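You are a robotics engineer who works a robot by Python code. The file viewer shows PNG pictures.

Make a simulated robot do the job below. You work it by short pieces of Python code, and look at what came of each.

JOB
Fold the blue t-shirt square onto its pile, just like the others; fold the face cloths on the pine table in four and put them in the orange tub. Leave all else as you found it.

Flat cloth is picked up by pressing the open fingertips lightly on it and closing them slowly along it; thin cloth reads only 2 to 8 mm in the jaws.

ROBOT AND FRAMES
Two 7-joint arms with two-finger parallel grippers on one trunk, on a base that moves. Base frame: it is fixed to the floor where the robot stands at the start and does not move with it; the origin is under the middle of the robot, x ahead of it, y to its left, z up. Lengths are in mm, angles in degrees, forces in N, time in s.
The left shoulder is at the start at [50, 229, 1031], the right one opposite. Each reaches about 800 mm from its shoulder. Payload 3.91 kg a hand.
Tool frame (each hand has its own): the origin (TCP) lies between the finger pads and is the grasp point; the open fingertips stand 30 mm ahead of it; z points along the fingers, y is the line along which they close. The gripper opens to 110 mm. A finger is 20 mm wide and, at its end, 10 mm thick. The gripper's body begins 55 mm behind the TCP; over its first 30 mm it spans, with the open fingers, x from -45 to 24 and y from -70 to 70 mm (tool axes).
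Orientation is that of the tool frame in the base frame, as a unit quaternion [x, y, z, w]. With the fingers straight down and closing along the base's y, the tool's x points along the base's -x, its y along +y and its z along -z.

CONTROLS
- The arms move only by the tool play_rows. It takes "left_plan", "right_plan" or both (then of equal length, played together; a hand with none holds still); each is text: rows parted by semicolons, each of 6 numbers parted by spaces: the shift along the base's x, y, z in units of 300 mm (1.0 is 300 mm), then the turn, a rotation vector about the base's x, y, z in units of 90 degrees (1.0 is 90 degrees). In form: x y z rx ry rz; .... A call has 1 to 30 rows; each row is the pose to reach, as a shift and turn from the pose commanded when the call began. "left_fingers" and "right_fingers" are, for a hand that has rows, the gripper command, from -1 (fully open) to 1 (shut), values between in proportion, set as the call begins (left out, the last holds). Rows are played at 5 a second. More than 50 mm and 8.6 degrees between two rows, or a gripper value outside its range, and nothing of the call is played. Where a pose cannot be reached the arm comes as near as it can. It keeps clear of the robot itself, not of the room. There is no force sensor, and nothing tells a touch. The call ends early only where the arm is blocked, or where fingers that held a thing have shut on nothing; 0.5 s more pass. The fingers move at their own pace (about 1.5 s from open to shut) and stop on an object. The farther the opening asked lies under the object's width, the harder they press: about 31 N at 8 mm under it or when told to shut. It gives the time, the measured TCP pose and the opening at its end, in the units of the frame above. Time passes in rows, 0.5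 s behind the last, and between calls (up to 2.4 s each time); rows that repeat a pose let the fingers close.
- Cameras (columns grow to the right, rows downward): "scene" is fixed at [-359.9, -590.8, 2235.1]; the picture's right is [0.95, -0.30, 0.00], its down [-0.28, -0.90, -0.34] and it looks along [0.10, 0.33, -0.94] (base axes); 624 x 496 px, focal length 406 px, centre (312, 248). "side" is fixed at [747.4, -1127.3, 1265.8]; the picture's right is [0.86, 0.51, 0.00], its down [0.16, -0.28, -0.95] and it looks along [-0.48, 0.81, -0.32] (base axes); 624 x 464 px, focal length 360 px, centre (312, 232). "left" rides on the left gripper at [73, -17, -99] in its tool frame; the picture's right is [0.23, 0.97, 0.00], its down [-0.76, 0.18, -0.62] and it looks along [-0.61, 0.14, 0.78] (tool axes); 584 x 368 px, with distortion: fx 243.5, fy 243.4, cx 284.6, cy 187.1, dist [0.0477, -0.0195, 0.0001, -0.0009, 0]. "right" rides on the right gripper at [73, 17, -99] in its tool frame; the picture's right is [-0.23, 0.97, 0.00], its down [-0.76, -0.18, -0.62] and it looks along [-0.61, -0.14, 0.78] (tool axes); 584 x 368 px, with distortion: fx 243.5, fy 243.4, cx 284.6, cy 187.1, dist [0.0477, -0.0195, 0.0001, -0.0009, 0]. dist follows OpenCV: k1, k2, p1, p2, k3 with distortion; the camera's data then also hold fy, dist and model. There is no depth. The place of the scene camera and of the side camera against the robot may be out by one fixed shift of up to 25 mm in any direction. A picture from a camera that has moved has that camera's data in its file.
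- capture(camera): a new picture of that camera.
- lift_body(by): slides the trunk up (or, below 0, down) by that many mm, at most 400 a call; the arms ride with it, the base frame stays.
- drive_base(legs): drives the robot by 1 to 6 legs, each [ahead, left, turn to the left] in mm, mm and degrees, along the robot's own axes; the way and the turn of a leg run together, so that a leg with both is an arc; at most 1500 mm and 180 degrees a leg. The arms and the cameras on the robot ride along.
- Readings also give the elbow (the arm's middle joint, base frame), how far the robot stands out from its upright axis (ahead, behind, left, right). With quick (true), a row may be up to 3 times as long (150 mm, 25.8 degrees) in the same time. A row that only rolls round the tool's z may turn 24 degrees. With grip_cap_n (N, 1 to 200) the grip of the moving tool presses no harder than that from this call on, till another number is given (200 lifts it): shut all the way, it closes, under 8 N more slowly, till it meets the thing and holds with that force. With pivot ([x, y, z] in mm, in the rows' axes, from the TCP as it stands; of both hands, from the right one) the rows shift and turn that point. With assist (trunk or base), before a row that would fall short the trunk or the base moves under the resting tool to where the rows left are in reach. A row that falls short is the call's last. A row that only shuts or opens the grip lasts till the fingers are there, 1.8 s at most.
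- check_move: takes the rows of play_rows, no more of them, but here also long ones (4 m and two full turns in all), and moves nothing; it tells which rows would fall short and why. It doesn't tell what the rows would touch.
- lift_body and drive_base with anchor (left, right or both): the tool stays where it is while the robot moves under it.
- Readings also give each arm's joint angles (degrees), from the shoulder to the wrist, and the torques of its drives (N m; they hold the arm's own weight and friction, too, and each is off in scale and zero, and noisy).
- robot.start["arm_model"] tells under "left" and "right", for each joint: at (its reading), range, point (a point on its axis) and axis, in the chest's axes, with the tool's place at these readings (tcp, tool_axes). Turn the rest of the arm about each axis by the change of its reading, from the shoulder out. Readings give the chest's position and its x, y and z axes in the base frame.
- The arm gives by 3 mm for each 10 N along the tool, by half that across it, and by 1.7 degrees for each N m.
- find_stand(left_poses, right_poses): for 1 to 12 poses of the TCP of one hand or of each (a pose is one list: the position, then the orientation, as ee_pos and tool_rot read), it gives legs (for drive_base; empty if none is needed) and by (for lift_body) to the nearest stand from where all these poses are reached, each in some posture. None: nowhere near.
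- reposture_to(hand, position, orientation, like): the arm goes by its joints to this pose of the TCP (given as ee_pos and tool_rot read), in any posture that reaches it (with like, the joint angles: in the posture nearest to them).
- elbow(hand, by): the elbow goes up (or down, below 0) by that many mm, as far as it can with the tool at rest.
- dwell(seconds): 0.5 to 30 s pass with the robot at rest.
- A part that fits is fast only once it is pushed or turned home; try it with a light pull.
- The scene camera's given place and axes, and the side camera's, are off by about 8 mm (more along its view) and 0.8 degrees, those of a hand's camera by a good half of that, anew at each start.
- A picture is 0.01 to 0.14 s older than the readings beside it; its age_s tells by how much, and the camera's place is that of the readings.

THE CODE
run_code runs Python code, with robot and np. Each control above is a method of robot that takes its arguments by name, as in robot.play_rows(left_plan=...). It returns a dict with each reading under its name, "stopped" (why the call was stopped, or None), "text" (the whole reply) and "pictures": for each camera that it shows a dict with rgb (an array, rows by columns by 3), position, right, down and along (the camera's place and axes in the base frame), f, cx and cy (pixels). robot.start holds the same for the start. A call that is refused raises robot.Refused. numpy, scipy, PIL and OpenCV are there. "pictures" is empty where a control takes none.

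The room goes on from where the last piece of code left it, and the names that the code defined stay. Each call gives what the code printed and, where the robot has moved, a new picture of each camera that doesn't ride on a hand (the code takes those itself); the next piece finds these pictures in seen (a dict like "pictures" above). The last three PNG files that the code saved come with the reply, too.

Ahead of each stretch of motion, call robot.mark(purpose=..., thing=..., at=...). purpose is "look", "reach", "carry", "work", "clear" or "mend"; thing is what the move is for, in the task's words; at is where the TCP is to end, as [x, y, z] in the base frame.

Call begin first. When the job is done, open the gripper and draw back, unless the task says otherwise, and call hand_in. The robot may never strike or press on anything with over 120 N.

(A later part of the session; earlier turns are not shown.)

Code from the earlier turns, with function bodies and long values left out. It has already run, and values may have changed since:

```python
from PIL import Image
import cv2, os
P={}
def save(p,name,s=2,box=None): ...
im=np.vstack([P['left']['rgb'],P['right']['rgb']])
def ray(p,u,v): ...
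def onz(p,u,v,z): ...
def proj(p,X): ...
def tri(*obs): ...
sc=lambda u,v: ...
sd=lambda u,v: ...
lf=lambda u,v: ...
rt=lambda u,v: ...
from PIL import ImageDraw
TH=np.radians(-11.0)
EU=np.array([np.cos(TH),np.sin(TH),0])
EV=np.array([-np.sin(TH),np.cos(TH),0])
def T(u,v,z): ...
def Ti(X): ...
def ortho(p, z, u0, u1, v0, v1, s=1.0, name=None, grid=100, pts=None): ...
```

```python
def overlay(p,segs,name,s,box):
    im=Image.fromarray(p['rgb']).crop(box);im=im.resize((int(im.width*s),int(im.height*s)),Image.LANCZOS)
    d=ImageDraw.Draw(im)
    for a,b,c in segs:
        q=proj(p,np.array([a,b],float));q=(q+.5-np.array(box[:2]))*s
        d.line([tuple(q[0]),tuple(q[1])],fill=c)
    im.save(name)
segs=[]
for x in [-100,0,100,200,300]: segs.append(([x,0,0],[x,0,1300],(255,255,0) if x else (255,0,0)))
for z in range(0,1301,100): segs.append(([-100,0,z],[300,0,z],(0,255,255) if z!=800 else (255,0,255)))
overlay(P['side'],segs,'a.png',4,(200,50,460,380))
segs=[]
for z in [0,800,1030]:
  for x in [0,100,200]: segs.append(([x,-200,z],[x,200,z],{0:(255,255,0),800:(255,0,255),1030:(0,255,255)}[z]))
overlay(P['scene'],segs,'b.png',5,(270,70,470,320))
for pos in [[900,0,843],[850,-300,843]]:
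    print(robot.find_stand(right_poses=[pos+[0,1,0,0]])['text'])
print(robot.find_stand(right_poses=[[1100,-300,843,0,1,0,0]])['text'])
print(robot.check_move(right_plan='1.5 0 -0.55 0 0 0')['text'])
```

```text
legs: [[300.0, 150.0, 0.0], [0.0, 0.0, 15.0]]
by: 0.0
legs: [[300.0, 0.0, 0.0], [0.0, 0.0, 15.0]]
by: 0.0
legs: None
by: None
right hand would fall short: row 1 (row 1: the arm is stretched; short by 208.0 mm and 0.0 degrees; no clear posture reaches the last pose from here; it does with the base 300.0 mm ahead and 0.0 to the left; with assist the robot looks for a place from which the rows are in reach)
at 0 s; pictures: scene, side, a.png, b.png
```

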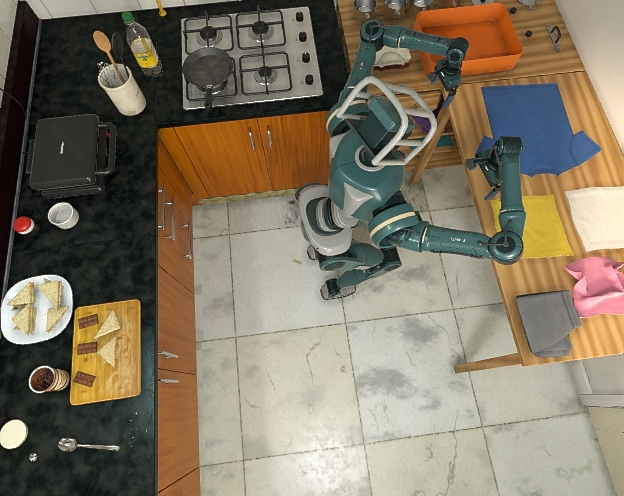

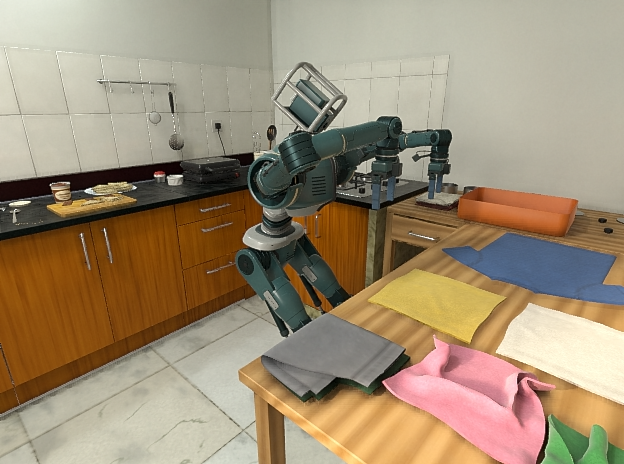

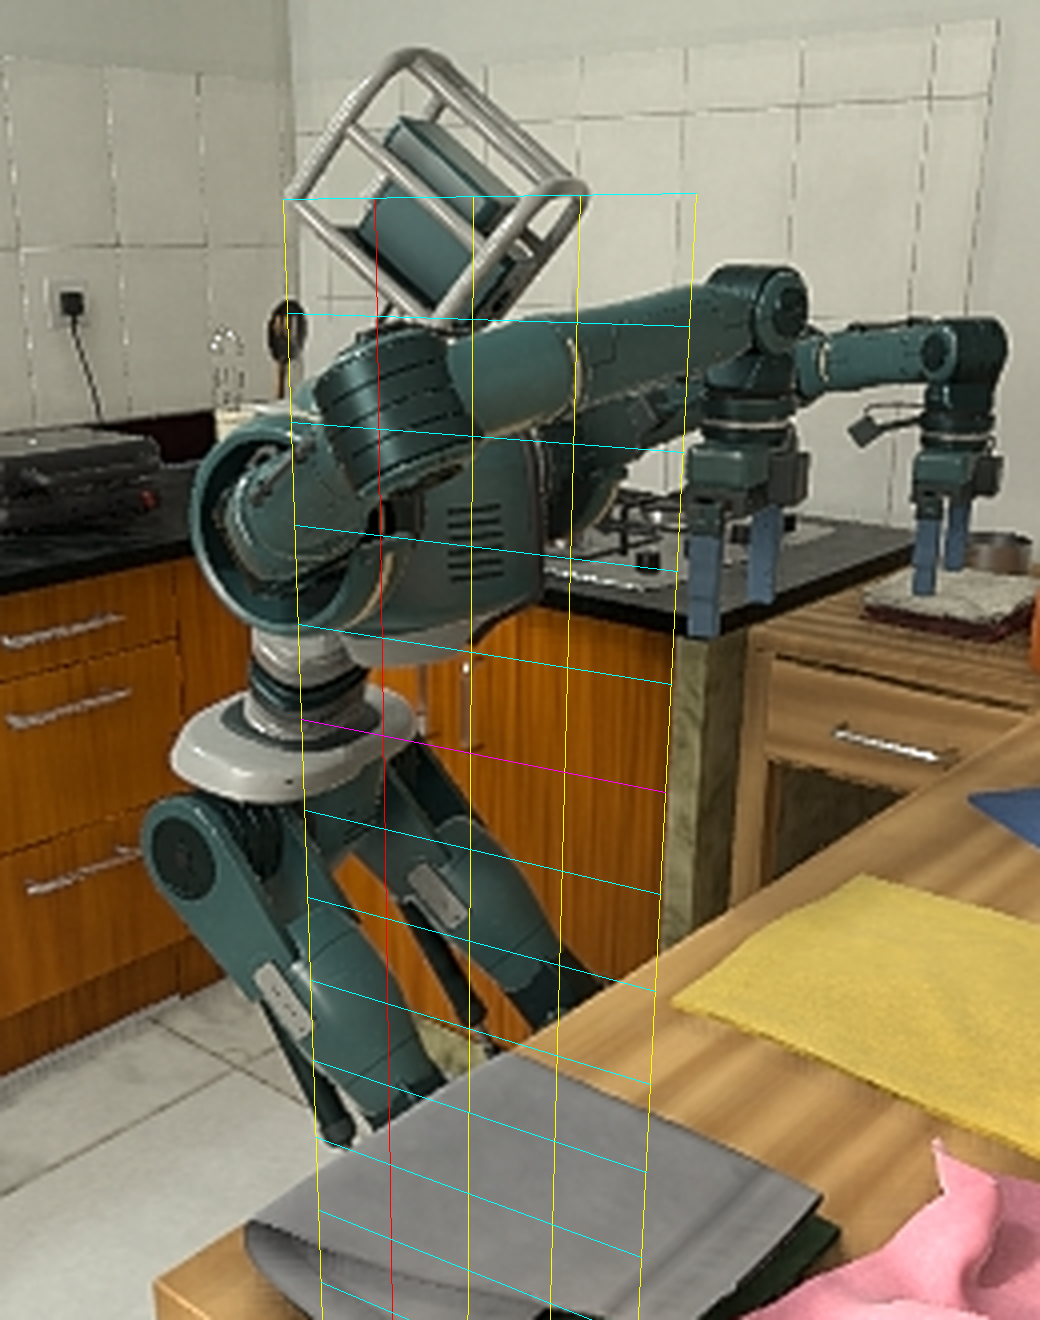

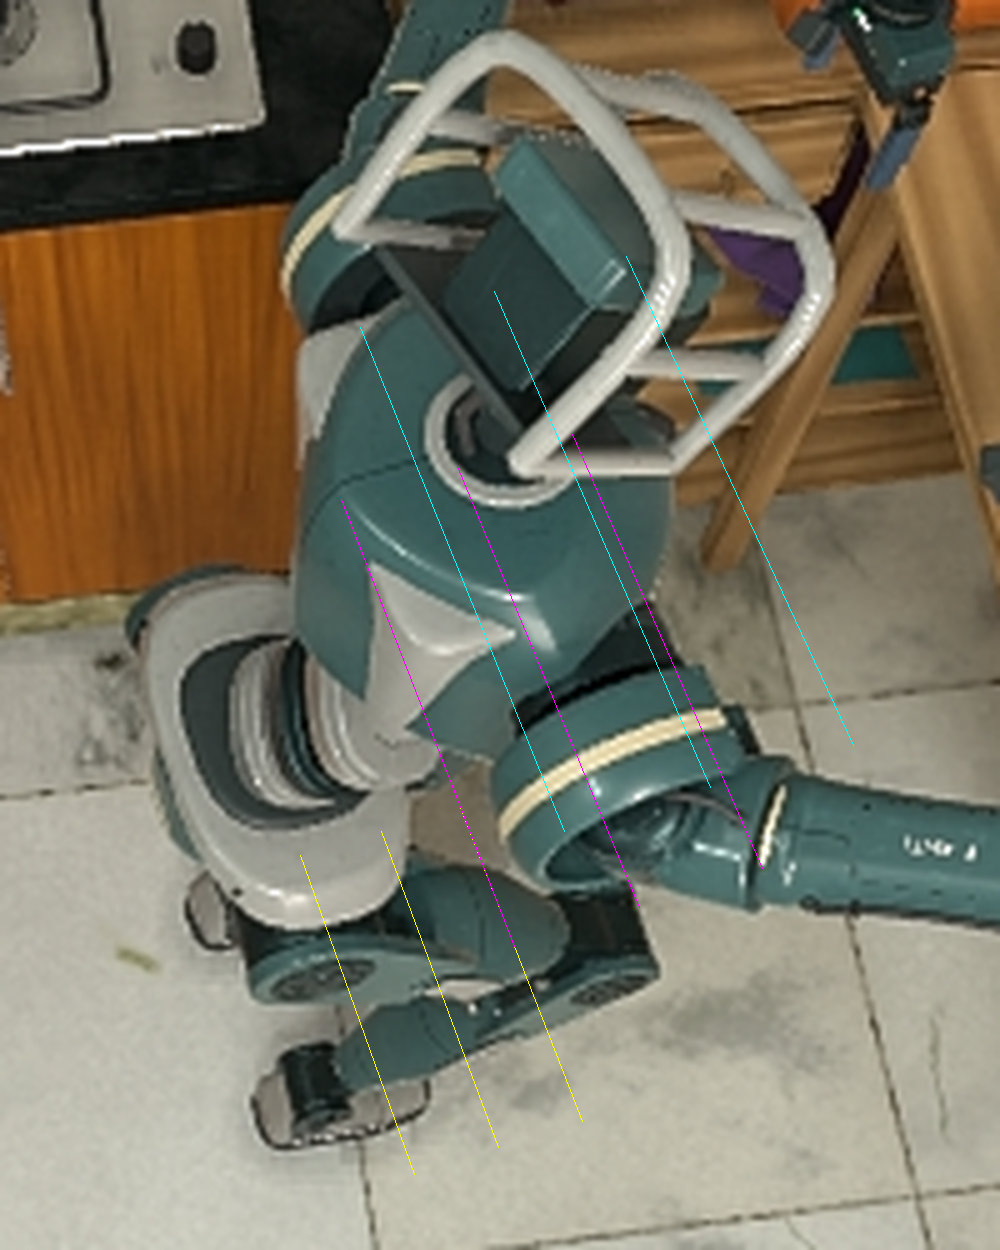

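```python
from scipy.spatial.transform import Rotation as Ro, Slerp
from scipy.optimize import least_squares
AM=robot.start['arm_model']
def fk(h,q,full=False):
    m=AM[h];R=np.eye(3);t=np.zeros(3);pts=[]
    for i in range(7):
        a=np.array(m['axis'][i]);a=a/np.linalg.norm(a);p=np.array(m['point'][i])
        pts.append(R@p+t)
        Ri=Ro.from_rotvec(a*np.radians(q[i]-m['at'][i])).as_matrix()
        t=R@(p-Ri@p)+t;R=R@Ri
    X=R@np.array(m['tcp'])+t;Rt=R@np.array(m['tool_axes']).T
    return (X,Rt,pts) if full else (X,Rt)
def Rz(d): return Ro.from_euler('z',d,degrees=True).as_matrix()
R0=np.diag([-1.,1,-1])
def ORI(yaw,tilt=0,roll=0):
    # yaw in the table frame; tilt>0: fingers point ahead (along yaw), about the closing axis
    return Rz(np.degrees(TH)+yaw)@Ro.from_euler('y',-tilt,degrees=True).as_matrix()@Ro.from_euler('x',roll,degrees=True).as_matrix()@R0
def ik(h,X,R,stand,q0=None,w=0.02):
    # stand=(u,v,yaw in table frame,chest z)
    C=T(stand[0],stand[1],stand[3]);Rc=Rz(np.degrees(TH)+stand[2])
    Xc=Rc.T@(np.array(X)-C);Rr=Rc.T@R
    m=AM[h];lo=np.array(m['range'])[:,0]+2;hi=np.array(m['range'])[:,1]-2
    q0=np.clip(np.array(m['at'] if q0 is None else q0,float),lo+.1,hi-.1)
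    def f(q):
        x,r=fk(h,q);return np.r_[x-Xc,Ro.from_matrix(r@Rr.T).as_rotvec()*200,w*(q-q0)]
    s=least_squares(f,q0,bounds=(lo,hi));e=s.fun
    x,r,pts=fk(h,s.x,True)
    return s.x.round(0),round(float(np.linalg.norm(e[:3])),1),round(float(np.degrees(np.linalg.norm(e[3:6])/200)),1),Ti(Rc@pts[3]+C)
for h in ['left','right']:
    x,r,p=fk(h,AM[h]['at'],True);print(np.linalg.norm(p[3]-p[1]),np.linalg.norm(p[5]-p[3]),np.linalg.norm(x-p[5]))
ZT=813
for st in [(200,230,0,1031),(250,230,0,1080)]:
  print(st)
  for h,u,v,t in [('right',540,210,25),('right',700,200,0),('right',860,190,-20),('left',645,500,25),('left',790,495,-30)]:
    print(h,u,v,t,ik(h,T(u,v,ZT+30),ORI(-3,t),st))
for st in [(350,230,0,1080),(380,230,0,1080)]:
  print(st)
  for h,u,v,t in [('right',1018,183,20),('right',1018,183,30),('right',700,200,40),('left',958,490,10),('left',958,490,0),('left',810,495,40)]:
    print(h,u,v,t,ik(h,T(u,v,ZT+30),ORI(-3,t),st))
print('knee',tri((P['scene'],270+650/5,70+965/5),(P['side'],200+430/4,50+1090/4)))
print('foot',Ti(onz(P['scene'],270+430/5,70+1110/5,10)),onz(P['scene'],270+430/5,70+1110/5,10),onz(P['scene'],270+270/5,70+1145/5,10))
print('tableleg foot',Ti(onz(P['scene'],270+725/5,70+568/5,0)),Ti(onz(P['scene'],340+460/4,1490/4,0)))
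print('knee at z350',onz(P['scene'],270+655/5,70+965/5,350))
```

```text
310.6206850806945 300.7277506316968 190.00413153402744
310.62029875718036 300.6601237277734 190.00136841612482
(200, 230, 0, 1031)
right 540 210 25 (array([ 101.,   16., -102.,  129., -110.,   87.,  -62.]), 0.0, 0.0, array([ 548.7,  -64.2, 1086. ]))
right 700 200 0 (array([ 100.,   14., -104.,   80.,  -79.,   81., -113.]), 0.0, 0.0, array([ 551.5,  -57.6, 1077.3]))
right 860 190 -20 (array([  90.,  -12.,  -97.,    8.,  -76.,   95., -157.]), 47.3, 12.8, array([ 549.6,   82.8, 1030.8]))
left 645 500 25 (array([ 102.,   68., -107.,  125.,   69.,  -68.,   58.]), 0.0, 0.0, array([ 381.6,  739.5, 1053.7]))
left 790 495 -30 (array([  90.,    6., -118.,    8.,  116., -113.,   -3.]), 14.3, 3.5, array([ 560.1,  474.3, 1022.2]))
(250, 230, 0, 1080)
right 540 210 25 (array([  92.,   11., -106.,  134., -120.,   93.,  -51.]), 0.0, 0.0, array([ 608.1,  -38.2, 1083.9]))
right 700 200 0 (array([  96.,   18., -106.,   93.,  -85.,   76., -103.]), 0.0, 0.0, array([ 600.3,  -74.1, 1106. ]))
right 860 190 -20 (array([  86.,  -13.,  -99.,    8.,  -75.,   97., -156.]), 23.0, 6.2, array([ 596.8,   88.8, 1054.1]))
left 645 500 25 (array([  96.,   73., -112.,  134.,   57.,  -66.,   66.]), 0.0, 0.0, array([ 406.8,  750.7, 1083.8]))
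left 790 495 -30 (array([  88.,   21., -105.,   38.,  108., -108.,   13.]), 0.0, 0.0, array([ 595.9,  551.9, 1063.1]))
(350, 230, 0, 1080)
right 1018 183 20 (array([  91.,    0., -110.,   40.,  -89.,   63., -134.]), 0.0, 0.0, array([ 710.1,   18.7, 1078.5]))
right 1018 183 30 (array([  93.,    5., -113.,   55., -101.,   56., -118.]), 0.0, 0.0, array([ 710.4,   -8.8, 1087.5]))
right 700 200 40 (array([  91.,   13., -111.,  132., -137.,   97.,  -54.]), 0.0, 0.0, array([ 706.3,  -50.8, 1077.1]))
left 958 490 10 (array([  93.,   36., -106.,   68.,   93.,  -69.,   29.]), 0.0, 0.0, array([ 662.3,  625.1, 1090.1]))
left 958 490 0 (array([  92.,   29., -105.,   54.,  100.,  -79.,   21.]), 0.0, 0.0, array([ 680.2,  593. , 1084.4]))
left 810 495 40 (array([  88.,   69., -108.,  128.,   38.,  -58.,   74.]), 0.0, 0.0, array([ 527.4,  742.1, 1070.2]))
(380, 230, 0, 1080)
right 1018 183 20 (array([  93.,    6., -110.,   56.,  -93.,   64., -124.]), 0.0, 0.0, array([ 740.1,  -14.1, 1090.8]))
right 1018 183 30 (array([  94.,   10., -112.,   66., -107.,   58., -110.]), 0.0, 0.0, array([ 738.4,  -32.6, 1094.8]))
right 700 200 40 (array([  90.,   10., -112.,  135., -136.,  102.,  -48.]), 0.0, 0.0, array([ 738.6,  -33.4, 1072.9]))
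left 958 490 10 (array([  95.,   41., -107.,   78.,   91.,  -69.,   35.]), 0.0, 0.0, array([ 676.3,  647.8, 1094.6]))
left 958 490 0 (array([  94.,   35., -106.,   67.,   98.,  -78.,   27.]), 0.0, 0.0, array([ 694.2,  622. , 1091. ]))
left 810 495 40 (array([  89.,   73., -110.,  134.,   35.,  -59.,   76.]), 0.0, 0.0, array([ 539.4,  749.6, 1070.7]))
knee (array([ 169.5, -187.3,  552.4]), [0.0, 0.0])
foot [  67.5 -131.2   10. ] [  41.22580782 -141.70154591   10.        ] [-142.34689021 -125.48735435   10.        ]
tableleg foot [537.7 511.7   0. ] [ 521.3 -618.1    0. ]
knee at z350 [ 237.86763074 -140.17833535  350.        ]
at 0 s; pictures: none, as the robot has not moved
```

```python
from scipy.interpolate import PchipInterpolator, CubicSpline
from scipy.spatial.transform import RotationSpline
ST={'r':robot.start};CMD={}
def meas(h,r=None):
    r=r or ST['r'];return np.array(r[h+'_ee_pos'],float),Ro.from_quat(r[h+'_tool_rot']).as_matrix()
def sync(hs=('left','right')):
    for h in hs: CMD[h]=meas(h)
sync()
def G(w): return float(np.clip(1-2*w/110,-1,1))
def status(r=None):
    r=r or ST['r']
    print('t',r['t'],'stopped',r['stopped'],'base',r['robot x, y, heading'],'chest',Ti(r['chest position']))
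    for h in ['left','right']:
        x,R=meas(h,r)
        print(h,'tcp',Ti(x),'tip',Ti(x+30*R[:,2]),'err',Ti(x-CMD[h][0]),'ang',round(np.degrees(Ro.from_matrix(R@CMD[h][1].T).magnitude()),1),'w',r[h+'_grip_width'],'q',r[h+'_joint angles'],'tau',r[h+'_joint torques'],'elb',Ti(r[h+'_elbow']))
def build(keys,speed=170,wspeed=35,n=None,hold=0,ease=True):
    # keys: {hand:[(tip position, R),...]} same number for each hand; positions are FINGERTIP points
    K={h:[(CMD[h][0]+30*CMD[h][1][:,2],CMD[h][1])]+list(k) for h,k in keys.items()}
    m=len(next(iter(K.values())));dt=np.zeros(m-1)
    for h,k in K.items():
        for i in range(m-1):
            d=np.linalg.norm(k[i+1][0]-k[i][0]);a=np.degrees(Ro.from_matrix(k[i+1][1]@k[i][1].T).magnitude())
            dt[i]=max(dt[i],d/speed,a/wspeed,1e-2)
    tt=np.r_[0,np.cumsum(dt)]
    N=n or max(1,int(np.ceil(tt[-1]/0.2*(1.25 if ease else 1))))
    while True:
        s=np.arange(1,N+1)/N
        if ease and N>2:
            e=.2;s=np.where(s<e,s*s/(2*e),np.where(s>1-e,(1-e)-(1-s)**2/(2*e),s-e/2))/(1-e)
        out={};ok=True
        for h,k in K.items():
            pos=PchipInterpolator(tt,np.array([a for a,b in k]))(s*tt[-1])
            rot=Slerp(tt,Ro.from_matrix(np.array([b for a,b in k])))(np.clip(s*tt[-1],0,tt[-1])).as_matrix()
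            L=[(p-30*R[:,2],R) for p,R in zip(pos,rot)];pv=CMD[h]
            for p,R in L:
                if np.linalg.norm(p-pv[0])>49 or np.degrees(Ro.from_matrix(R@pv[1].T).magnitude())>8.4: ok=False
                pv=(p,R)
            out[h]=L+[L[-1]]*hold
        if ok: return out
        N+=1
def rowtxt(L,c):
    return '; '.join(' '.join('%.5f'%x for x in np.r_[(p-c[0])/300,Ro.from_matrix(R@c[1].T).as_rotvec()/(np.pi/2)]) for p,R in L)
def play(rows,fing={},quiet=False,**kw):
    N=len(next(iter(rows.values())));nc=int(np.ceil(N/30));per=int(np.ceil(N/nc))
    for i in range(0,N,per):
        a={}
        for h,L in rows.items():
            a[h+'_plan']=rowtxt(L[i:i+per],CMD[h])
            if h in fing and i==0: a[h+'_fingers']=G(fing[h])
        r=robot.play_rows(**a,**kw);ST['r']=r
        if r['stopped']:
            print('STOPPED',r['text']);sync(rows.keys());return False
        for h,L in rows.items(): CMD[h]=L[i:i+per][-1]
    if not quiet: status()
    return True
def go(keys,fing={},speed=170,wspeed=35,n=None,hold=0,ease=True,**kw):
    return play(build(keys,speed,wspeed,n,hold,ease),fing,**kw)
def chk(keys,**kw):
    rows=build(keys,**kw);a={}
    for h,L in rows.items():
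        idx=np.unique(np.linspace(0,len(L)-1,min(len(L),30)).round().astype(int));a[h+'_plan']=rowtxt([L[i] for i in idx],CMD[h])
    print(robot.check_move(**a)['text'])
def mark(p,t,at): robot.mark(purpose=p,thing=t,at=[round(float(x),1) for x in at])
def cap(*cs):
    for c in cs: P[c]=robot.capture(camera=c)['pictures'][c]
    return [P[c] for c in cs]
def drive(u,v,yaw):
    r=ST['r'];c=np.array(r['chest position'],float);ax=np.array(r['chest axes']);hd=np.radians(r['robot x, y, heading'][2])
    b=np.array(r['robot x, y, heading'][:2]+[0.]);
    dth=np.radians(yaw)+TH-hd;d=T(u,v,0)-b
    l=Rz(-np.degrees(hd+dth/2))@d/np.sinc(dth/2/np.pi)
    r=robot.drive_base(legs=[[float(l[0]),float(l[1]),float(np.degrees(dth))]]);ST['r']=r;sync();status();print('base',Ti(r['robot x, y, heading'][:2]+[0]))
    return r
P0=dict(P)
# hands relative to the body so that they arrive above the grasp points
def rel(u,v,z,yaw,tilt,st=(260,270)): return (np.array([u-st[0],v-st[1],z]),Rz(11)@ORI(yaw,tilt))
k={'left':[rel(655,495,935,-3,10)],'right':[rel(560,200,935,-3,5)]}
chk(k)
mark('reach','blue t-shirt',T(650,495,965))
go(k,{'left':38,'right':38})
drive(260,270,0)
cap('left','right','scene','side')
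save(np.vstack([P['left']['rgb'],P['right']['rgb']]),'c.png',2)
ortho(P['scene'],813,50,1150,-300,1050,1.1,'a.png')
```

```text
every row is in reach
t 1.5 stopped None base [-2.3, 3.2, 0.2] chest [-1.0000e-01  2.0000e-01  1.0308e+03]
left tcp [339.5 295.9 964.5] tip [344.7 296.7 935. ] err [-0.2  0.4 -0. ] ang 0.3 w 38.1 q [118.4, 59.1, -97.9, 122.4, 102.2, -91.1, 60.1] tau [8.55, -2.39, 5.9, -2.21, -0.01, 0.07, -0.17] elb [ 109.7  515.4 1112.2]
right tcp [304.9 -11.5 964.5] tip [307.5 -11.3 934.6] err [-0.4  0.3 -0.4] ang 0.3 w 37.4 q [121.3, 30.2, -93.1, 127.3, -65.7, 85.2, -81.7] tau [9.24, -0.21, 4.27, -2.24, 0.17, 0.2, 0.02] elb [ 352.9 -306.1 1173.9]
t 8.1 stopped stopped in leg 1: the robot was blocked (the scanner: something stands in the base's way); the commanded pose is now the measured one base [212.3, 151.9, -7.5] chest [ 178.4  192.4 1030.9]
left tcp [553.4 441.6 964.2] tip [558.7 441.6 934.7] err [0. 0. 0.] ang 0.0 w 38.1 q [118.3, 59.2, -97.9, 122.4, 102.2, -91.1, 60.0] tau [9.1, -2.0, 5.71, -2.5, -0.08, -0.03, -0.21] elb [ 355.1  689.3 1112.1]
right tcp [479.  140.6 964.7] tip [481.6 140.7 934.8] err [0. 0. 0.] ang 0.0 w 37.4 q [121.1, 30.6, -92.9, 127.4, -65.7, 85.0, -81.8] tau [10.02, -0.98, 4.66, -2.08, 0.04, 0.12, 0.08] elb [ 487.3 -158.9 1173. ]
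base [179.4 189.6   0. ]
at 8 s; pictures: scene, side, c.png, a.png
```

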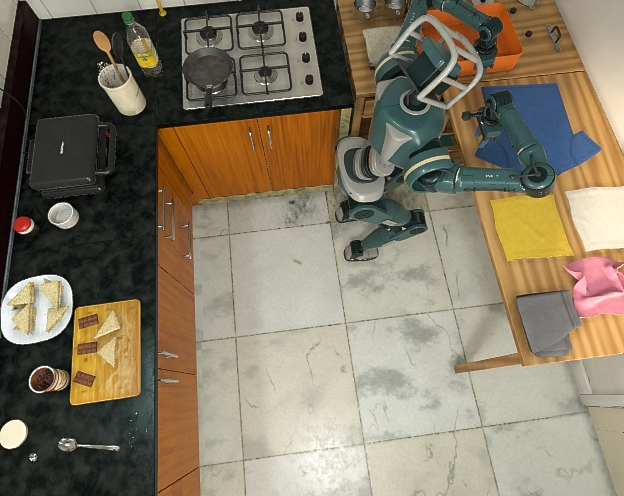

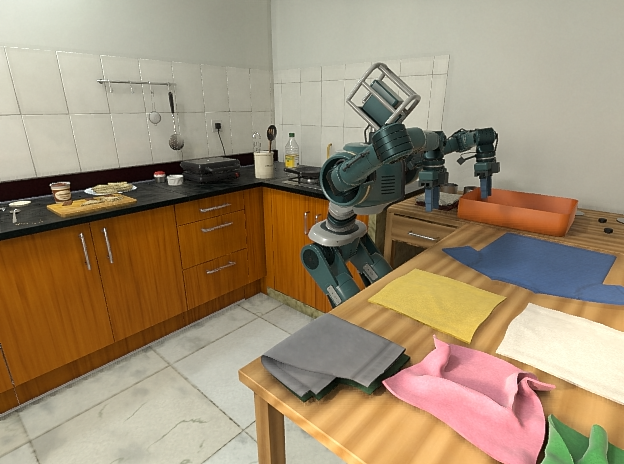

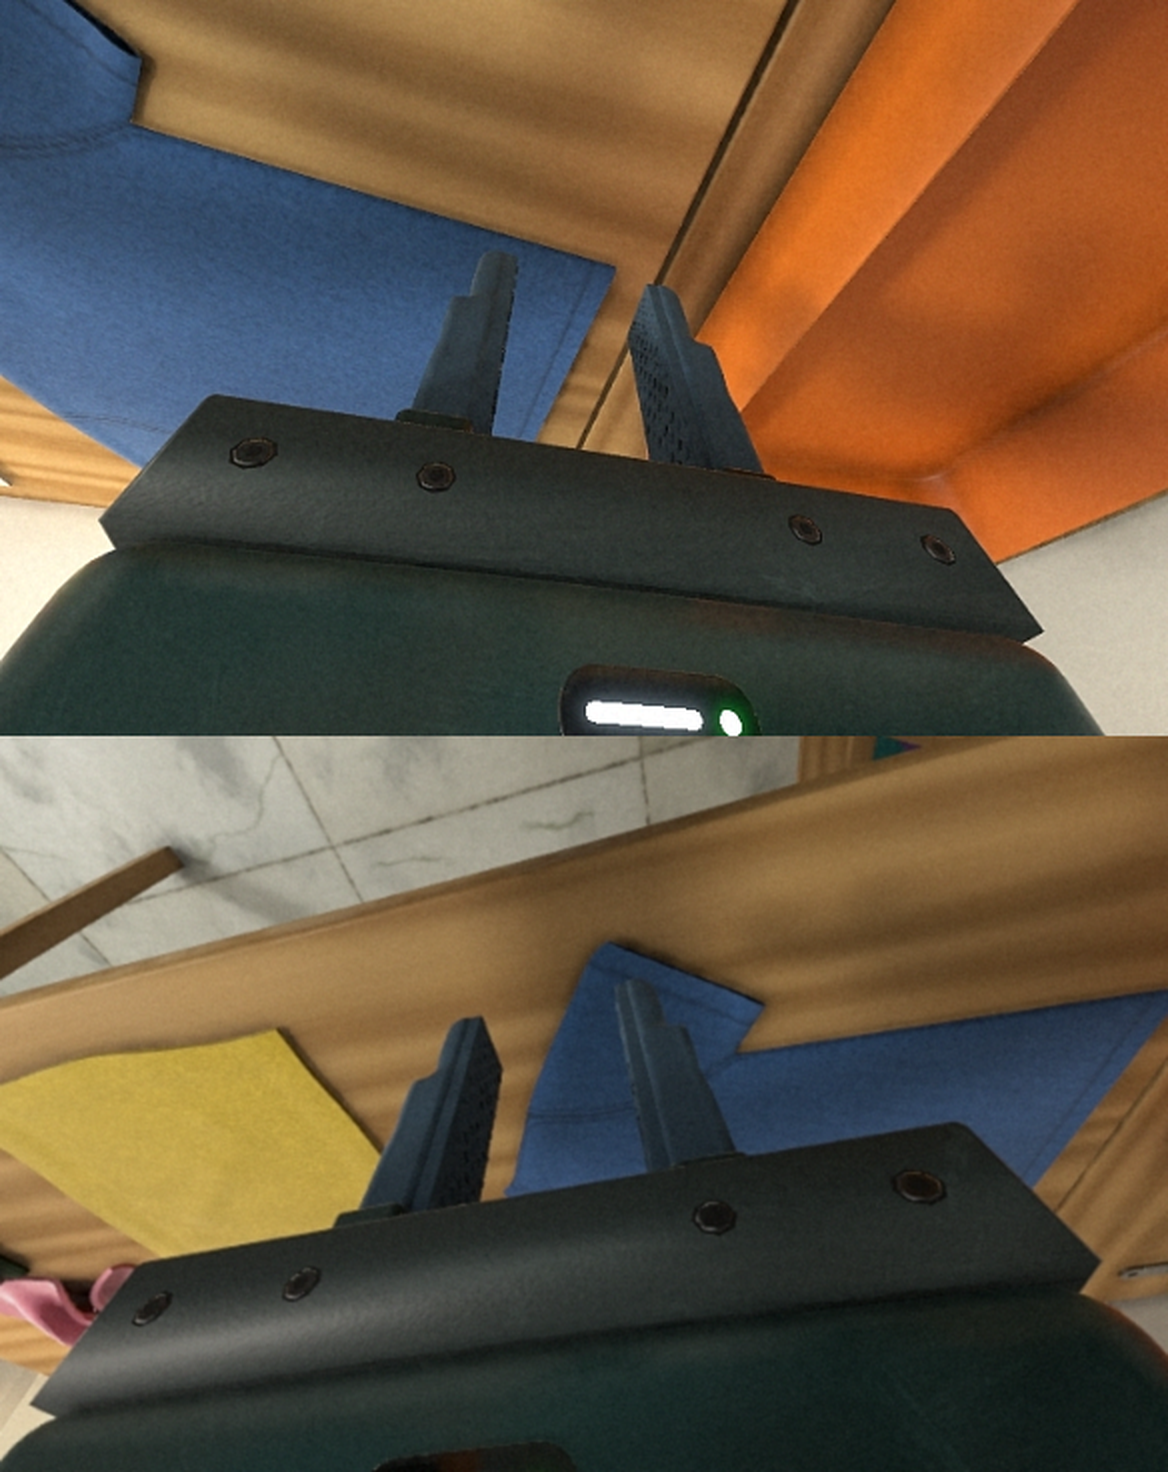

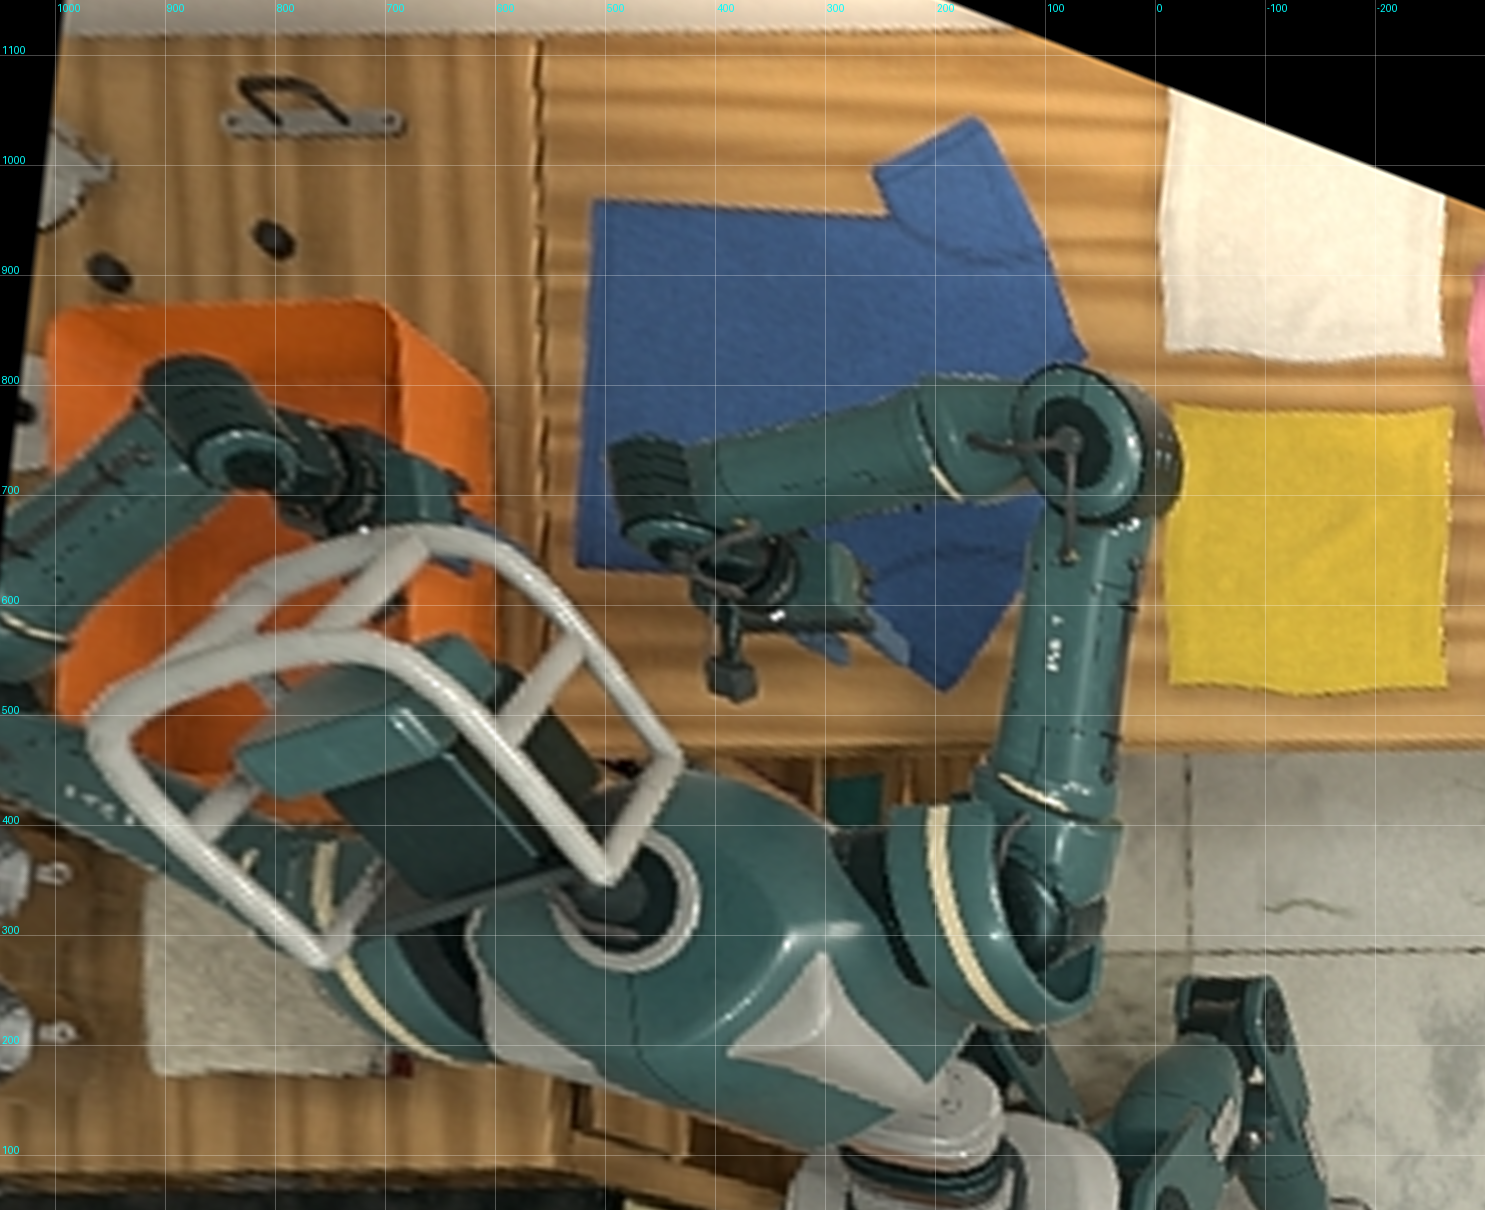

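```python
print(ST['r']['text'])
s=P['scene']
print('kitchen plinth',Ti(onz(s,200,206,0)),Ti(onz(s,335,192,0)))
print('kitchen door bottom',Ti(onz(s,200,200,100)),Ti(onz(s,335,184,100)))
print('counter edge',Ti(onz(s,160,128,900)),Ti(onz(s,350,106,900)))
print('left counter',Ti(onz(s,157,200,900)),Ti(onz(s,157,450,900)))
print('cab bottom',Ti(onz(P0['scene'],340+400/4,670/4,0)))
P1=dict(P)
l0=lambda u,v:(P0['left'],u/2-.25,v/2-.25);r0=lambda u,v:(P0['right'],u/2-.25,(v-736)/2-.25)
for n,o in [('hem',[lf(615,267),rt(1166,990)]),('armpit',[lf(133,123),rt(740,1052)]),('cuff',[lf(141,57),rt(765,1005)]),('tip',[l0(108,240),rt(611,941)]),('yellow NL',[r0(585,1049),rt(276,1029)])]:
    X,e=tri(*o);print(n,Ti(X),e)
ortho(P['left'],813,450,900,100,650,2,'a.png',50)
ortho(P['right'],813,450,900,-100,550,2,'b.png',50)
save(P['scene'],'c.png',5,(310,0,500,280))
```

```text
t: 8.1
left_ee_pos: [627.5, 327.9, 964.2]
left_tool_rot: [0.089, 0.992, -0.009, 0.088]
left_grip_width: 38.1
left_joint angles: [118.3, 59.2, -97.9, 122.4, 102.2, -91.1, 60.0]
left_joint torques: [9.1, -2.0, 5.71, -2.5, -0.08, -0.03, -0.21]
left_elbow: [480.1, 608.9, 1112.1]
right_ee_pos: [497.0, 46.6, 964.7]
right_tool_rot: [0.091, 0.995, -0.003, 0.043]
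right_grip_width: 37.4
right_joint angles: [121.1, 30.6, -92.9, 127.4, -65.7, 85.0, -81.8]
right_joint torques: [10.02, -0.98, 4.66, -2.08, 0.04, 0.12, 0.08]
right_elbow: [448.0, -249.0, 1173.0]
trunk travel left (down, up): [-251.0, 252.0]
robot x, y, heading: [212.3, 151.9, -7.5]
stands out: [420.0, 300.0, 550.0, 430.0]
chest position: [211.8, 154.8, 1030.9]
chest axes: [[0.9914, -0.1309, 0.0], [0.1309, 0.9914, 0.0], [0.0, 0.0, 1.0]]
stopped in leg 1: the robot was blocked (the scanner: something stands in the base's way); the commanded pose is now the measured one
kitchen plinth [-793.3  510.     0. ] [ 35.8 510.6   0. ]
kitchen door bottom [-767.8  497.1  100. ] [ 30.6 511.5 100. ]
counter edge [-719.6  401.2  900. ] [ 36.  420.1 900. ]
left counter [-726.4   85.8  900. ] [-713.7 -744.7  900. ]
cab bottom [717.6 606.6   0. ]
hem [633.1 483.3 795.1] [4.1, 4.1]
armpit [614.  229.7 800.2] [3.0, 3.0]
cuff [581.6 244.1 799. ] [2.7, 2.7]
tip [516.9 160.5 804.8] [2.4, 2.4]
yellow NL [525.2 -46.2 803. ] [0.5, 0.5]
at 8 s; pictures: a.png, b.png, c.png
```

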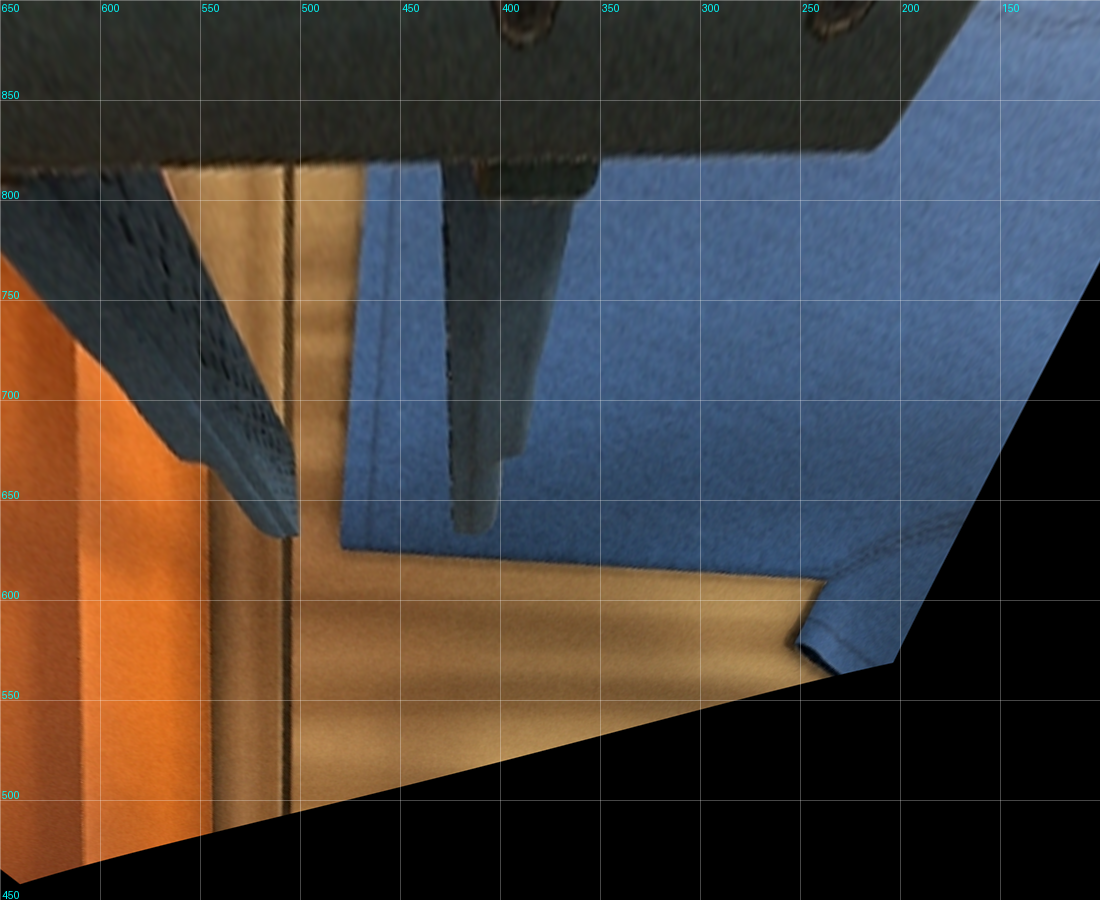

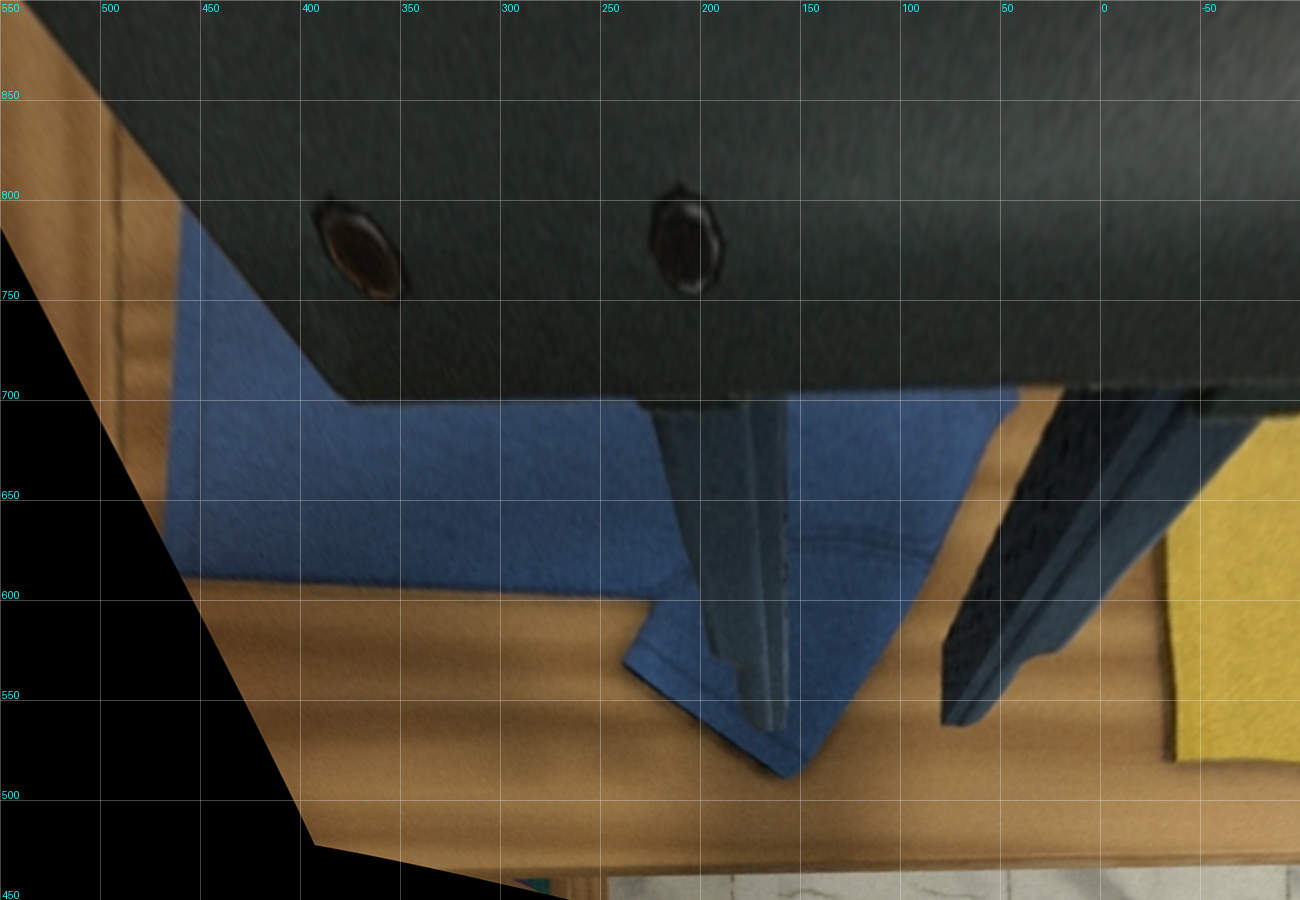

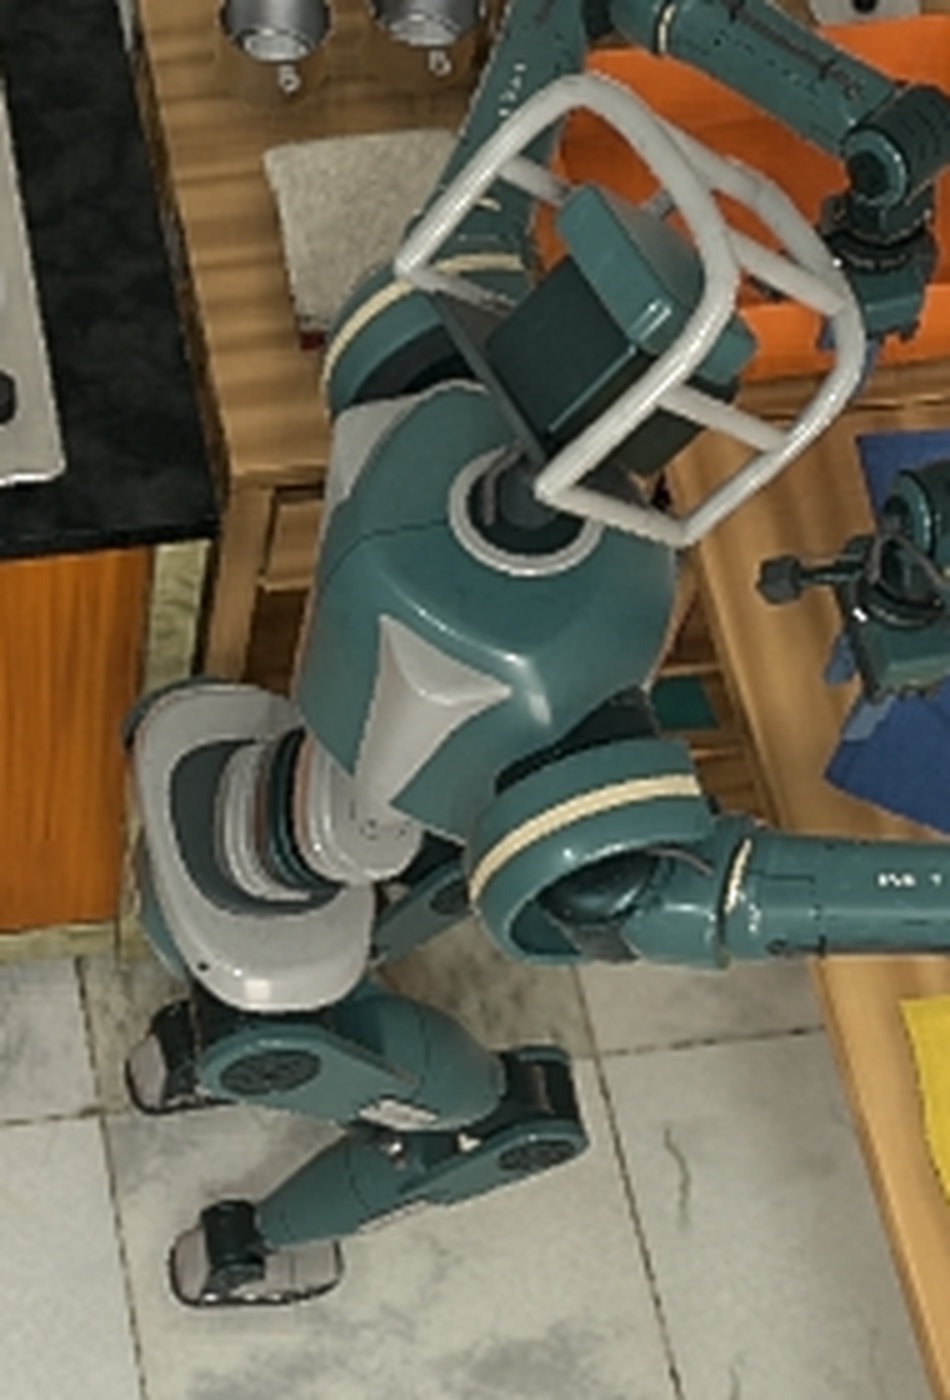

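```python
def fingerseg(h,r=None):
    r=r or ST['r'];x,R=meas(h,r);w=r[h+'_grip_width'];S=[]
    for sg in (-1,1):
        c=[[10,sg*w/2,30],[10,sg*(w/2+10),30],[-10,sg*(w/2+10),30],[-10,sg*w/2,30]]
        c=[x+R@np.array(a) for a in c]
        for i in range(4): S.append((c[i],c[(i+1)%4],(255,0,0)))
        S.append((c[0],c[0]-60*R[:,2],(255,255,0)));S.append((c[3],c[3]-60*R[:,2],(255,255,0)))
    return S
overlay(P1['left'],fingerseg('left'),'l.png',5,(180,100,400,260))
overlay(P1['right'],fingerseg('right'),'r.png',5,(160,100,380,260))
im=np.vstack([np.array(Image.open('l.png')),np.array(Image.open('r.png'))]);save(im,'a.png',1)
overlay(P0['side'],fingerseg('left',robot.start)+fingerseg('right',robot.start),'l.png',10,(360,165,510,225))
overlay(P1['side'],fingerseg('left')+fingerseg('right'),'r.png',10,(360,165,510,225))
im=np.vstack([np.array(Image.open('l.png')),np.array(Image.open('r.png'))]);save(im,'b.png',1)
overlay(P0['scene'],fingerseg('left',robot.start)+fingerseg('right',robot.start),'l.png',8,(420,65,520,215))
overlay(P1['scene'],fingerseg('left')+fingerseg('right'),'r.png',8,(420,45,520,195))
im=np.hstack([np.array(Image.open('l.png')),np.array(Image.open('r.png'))]);save(im,'c.png',1)
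```

```text
at 8 s; pictures: l.png, r.png, c.png
```

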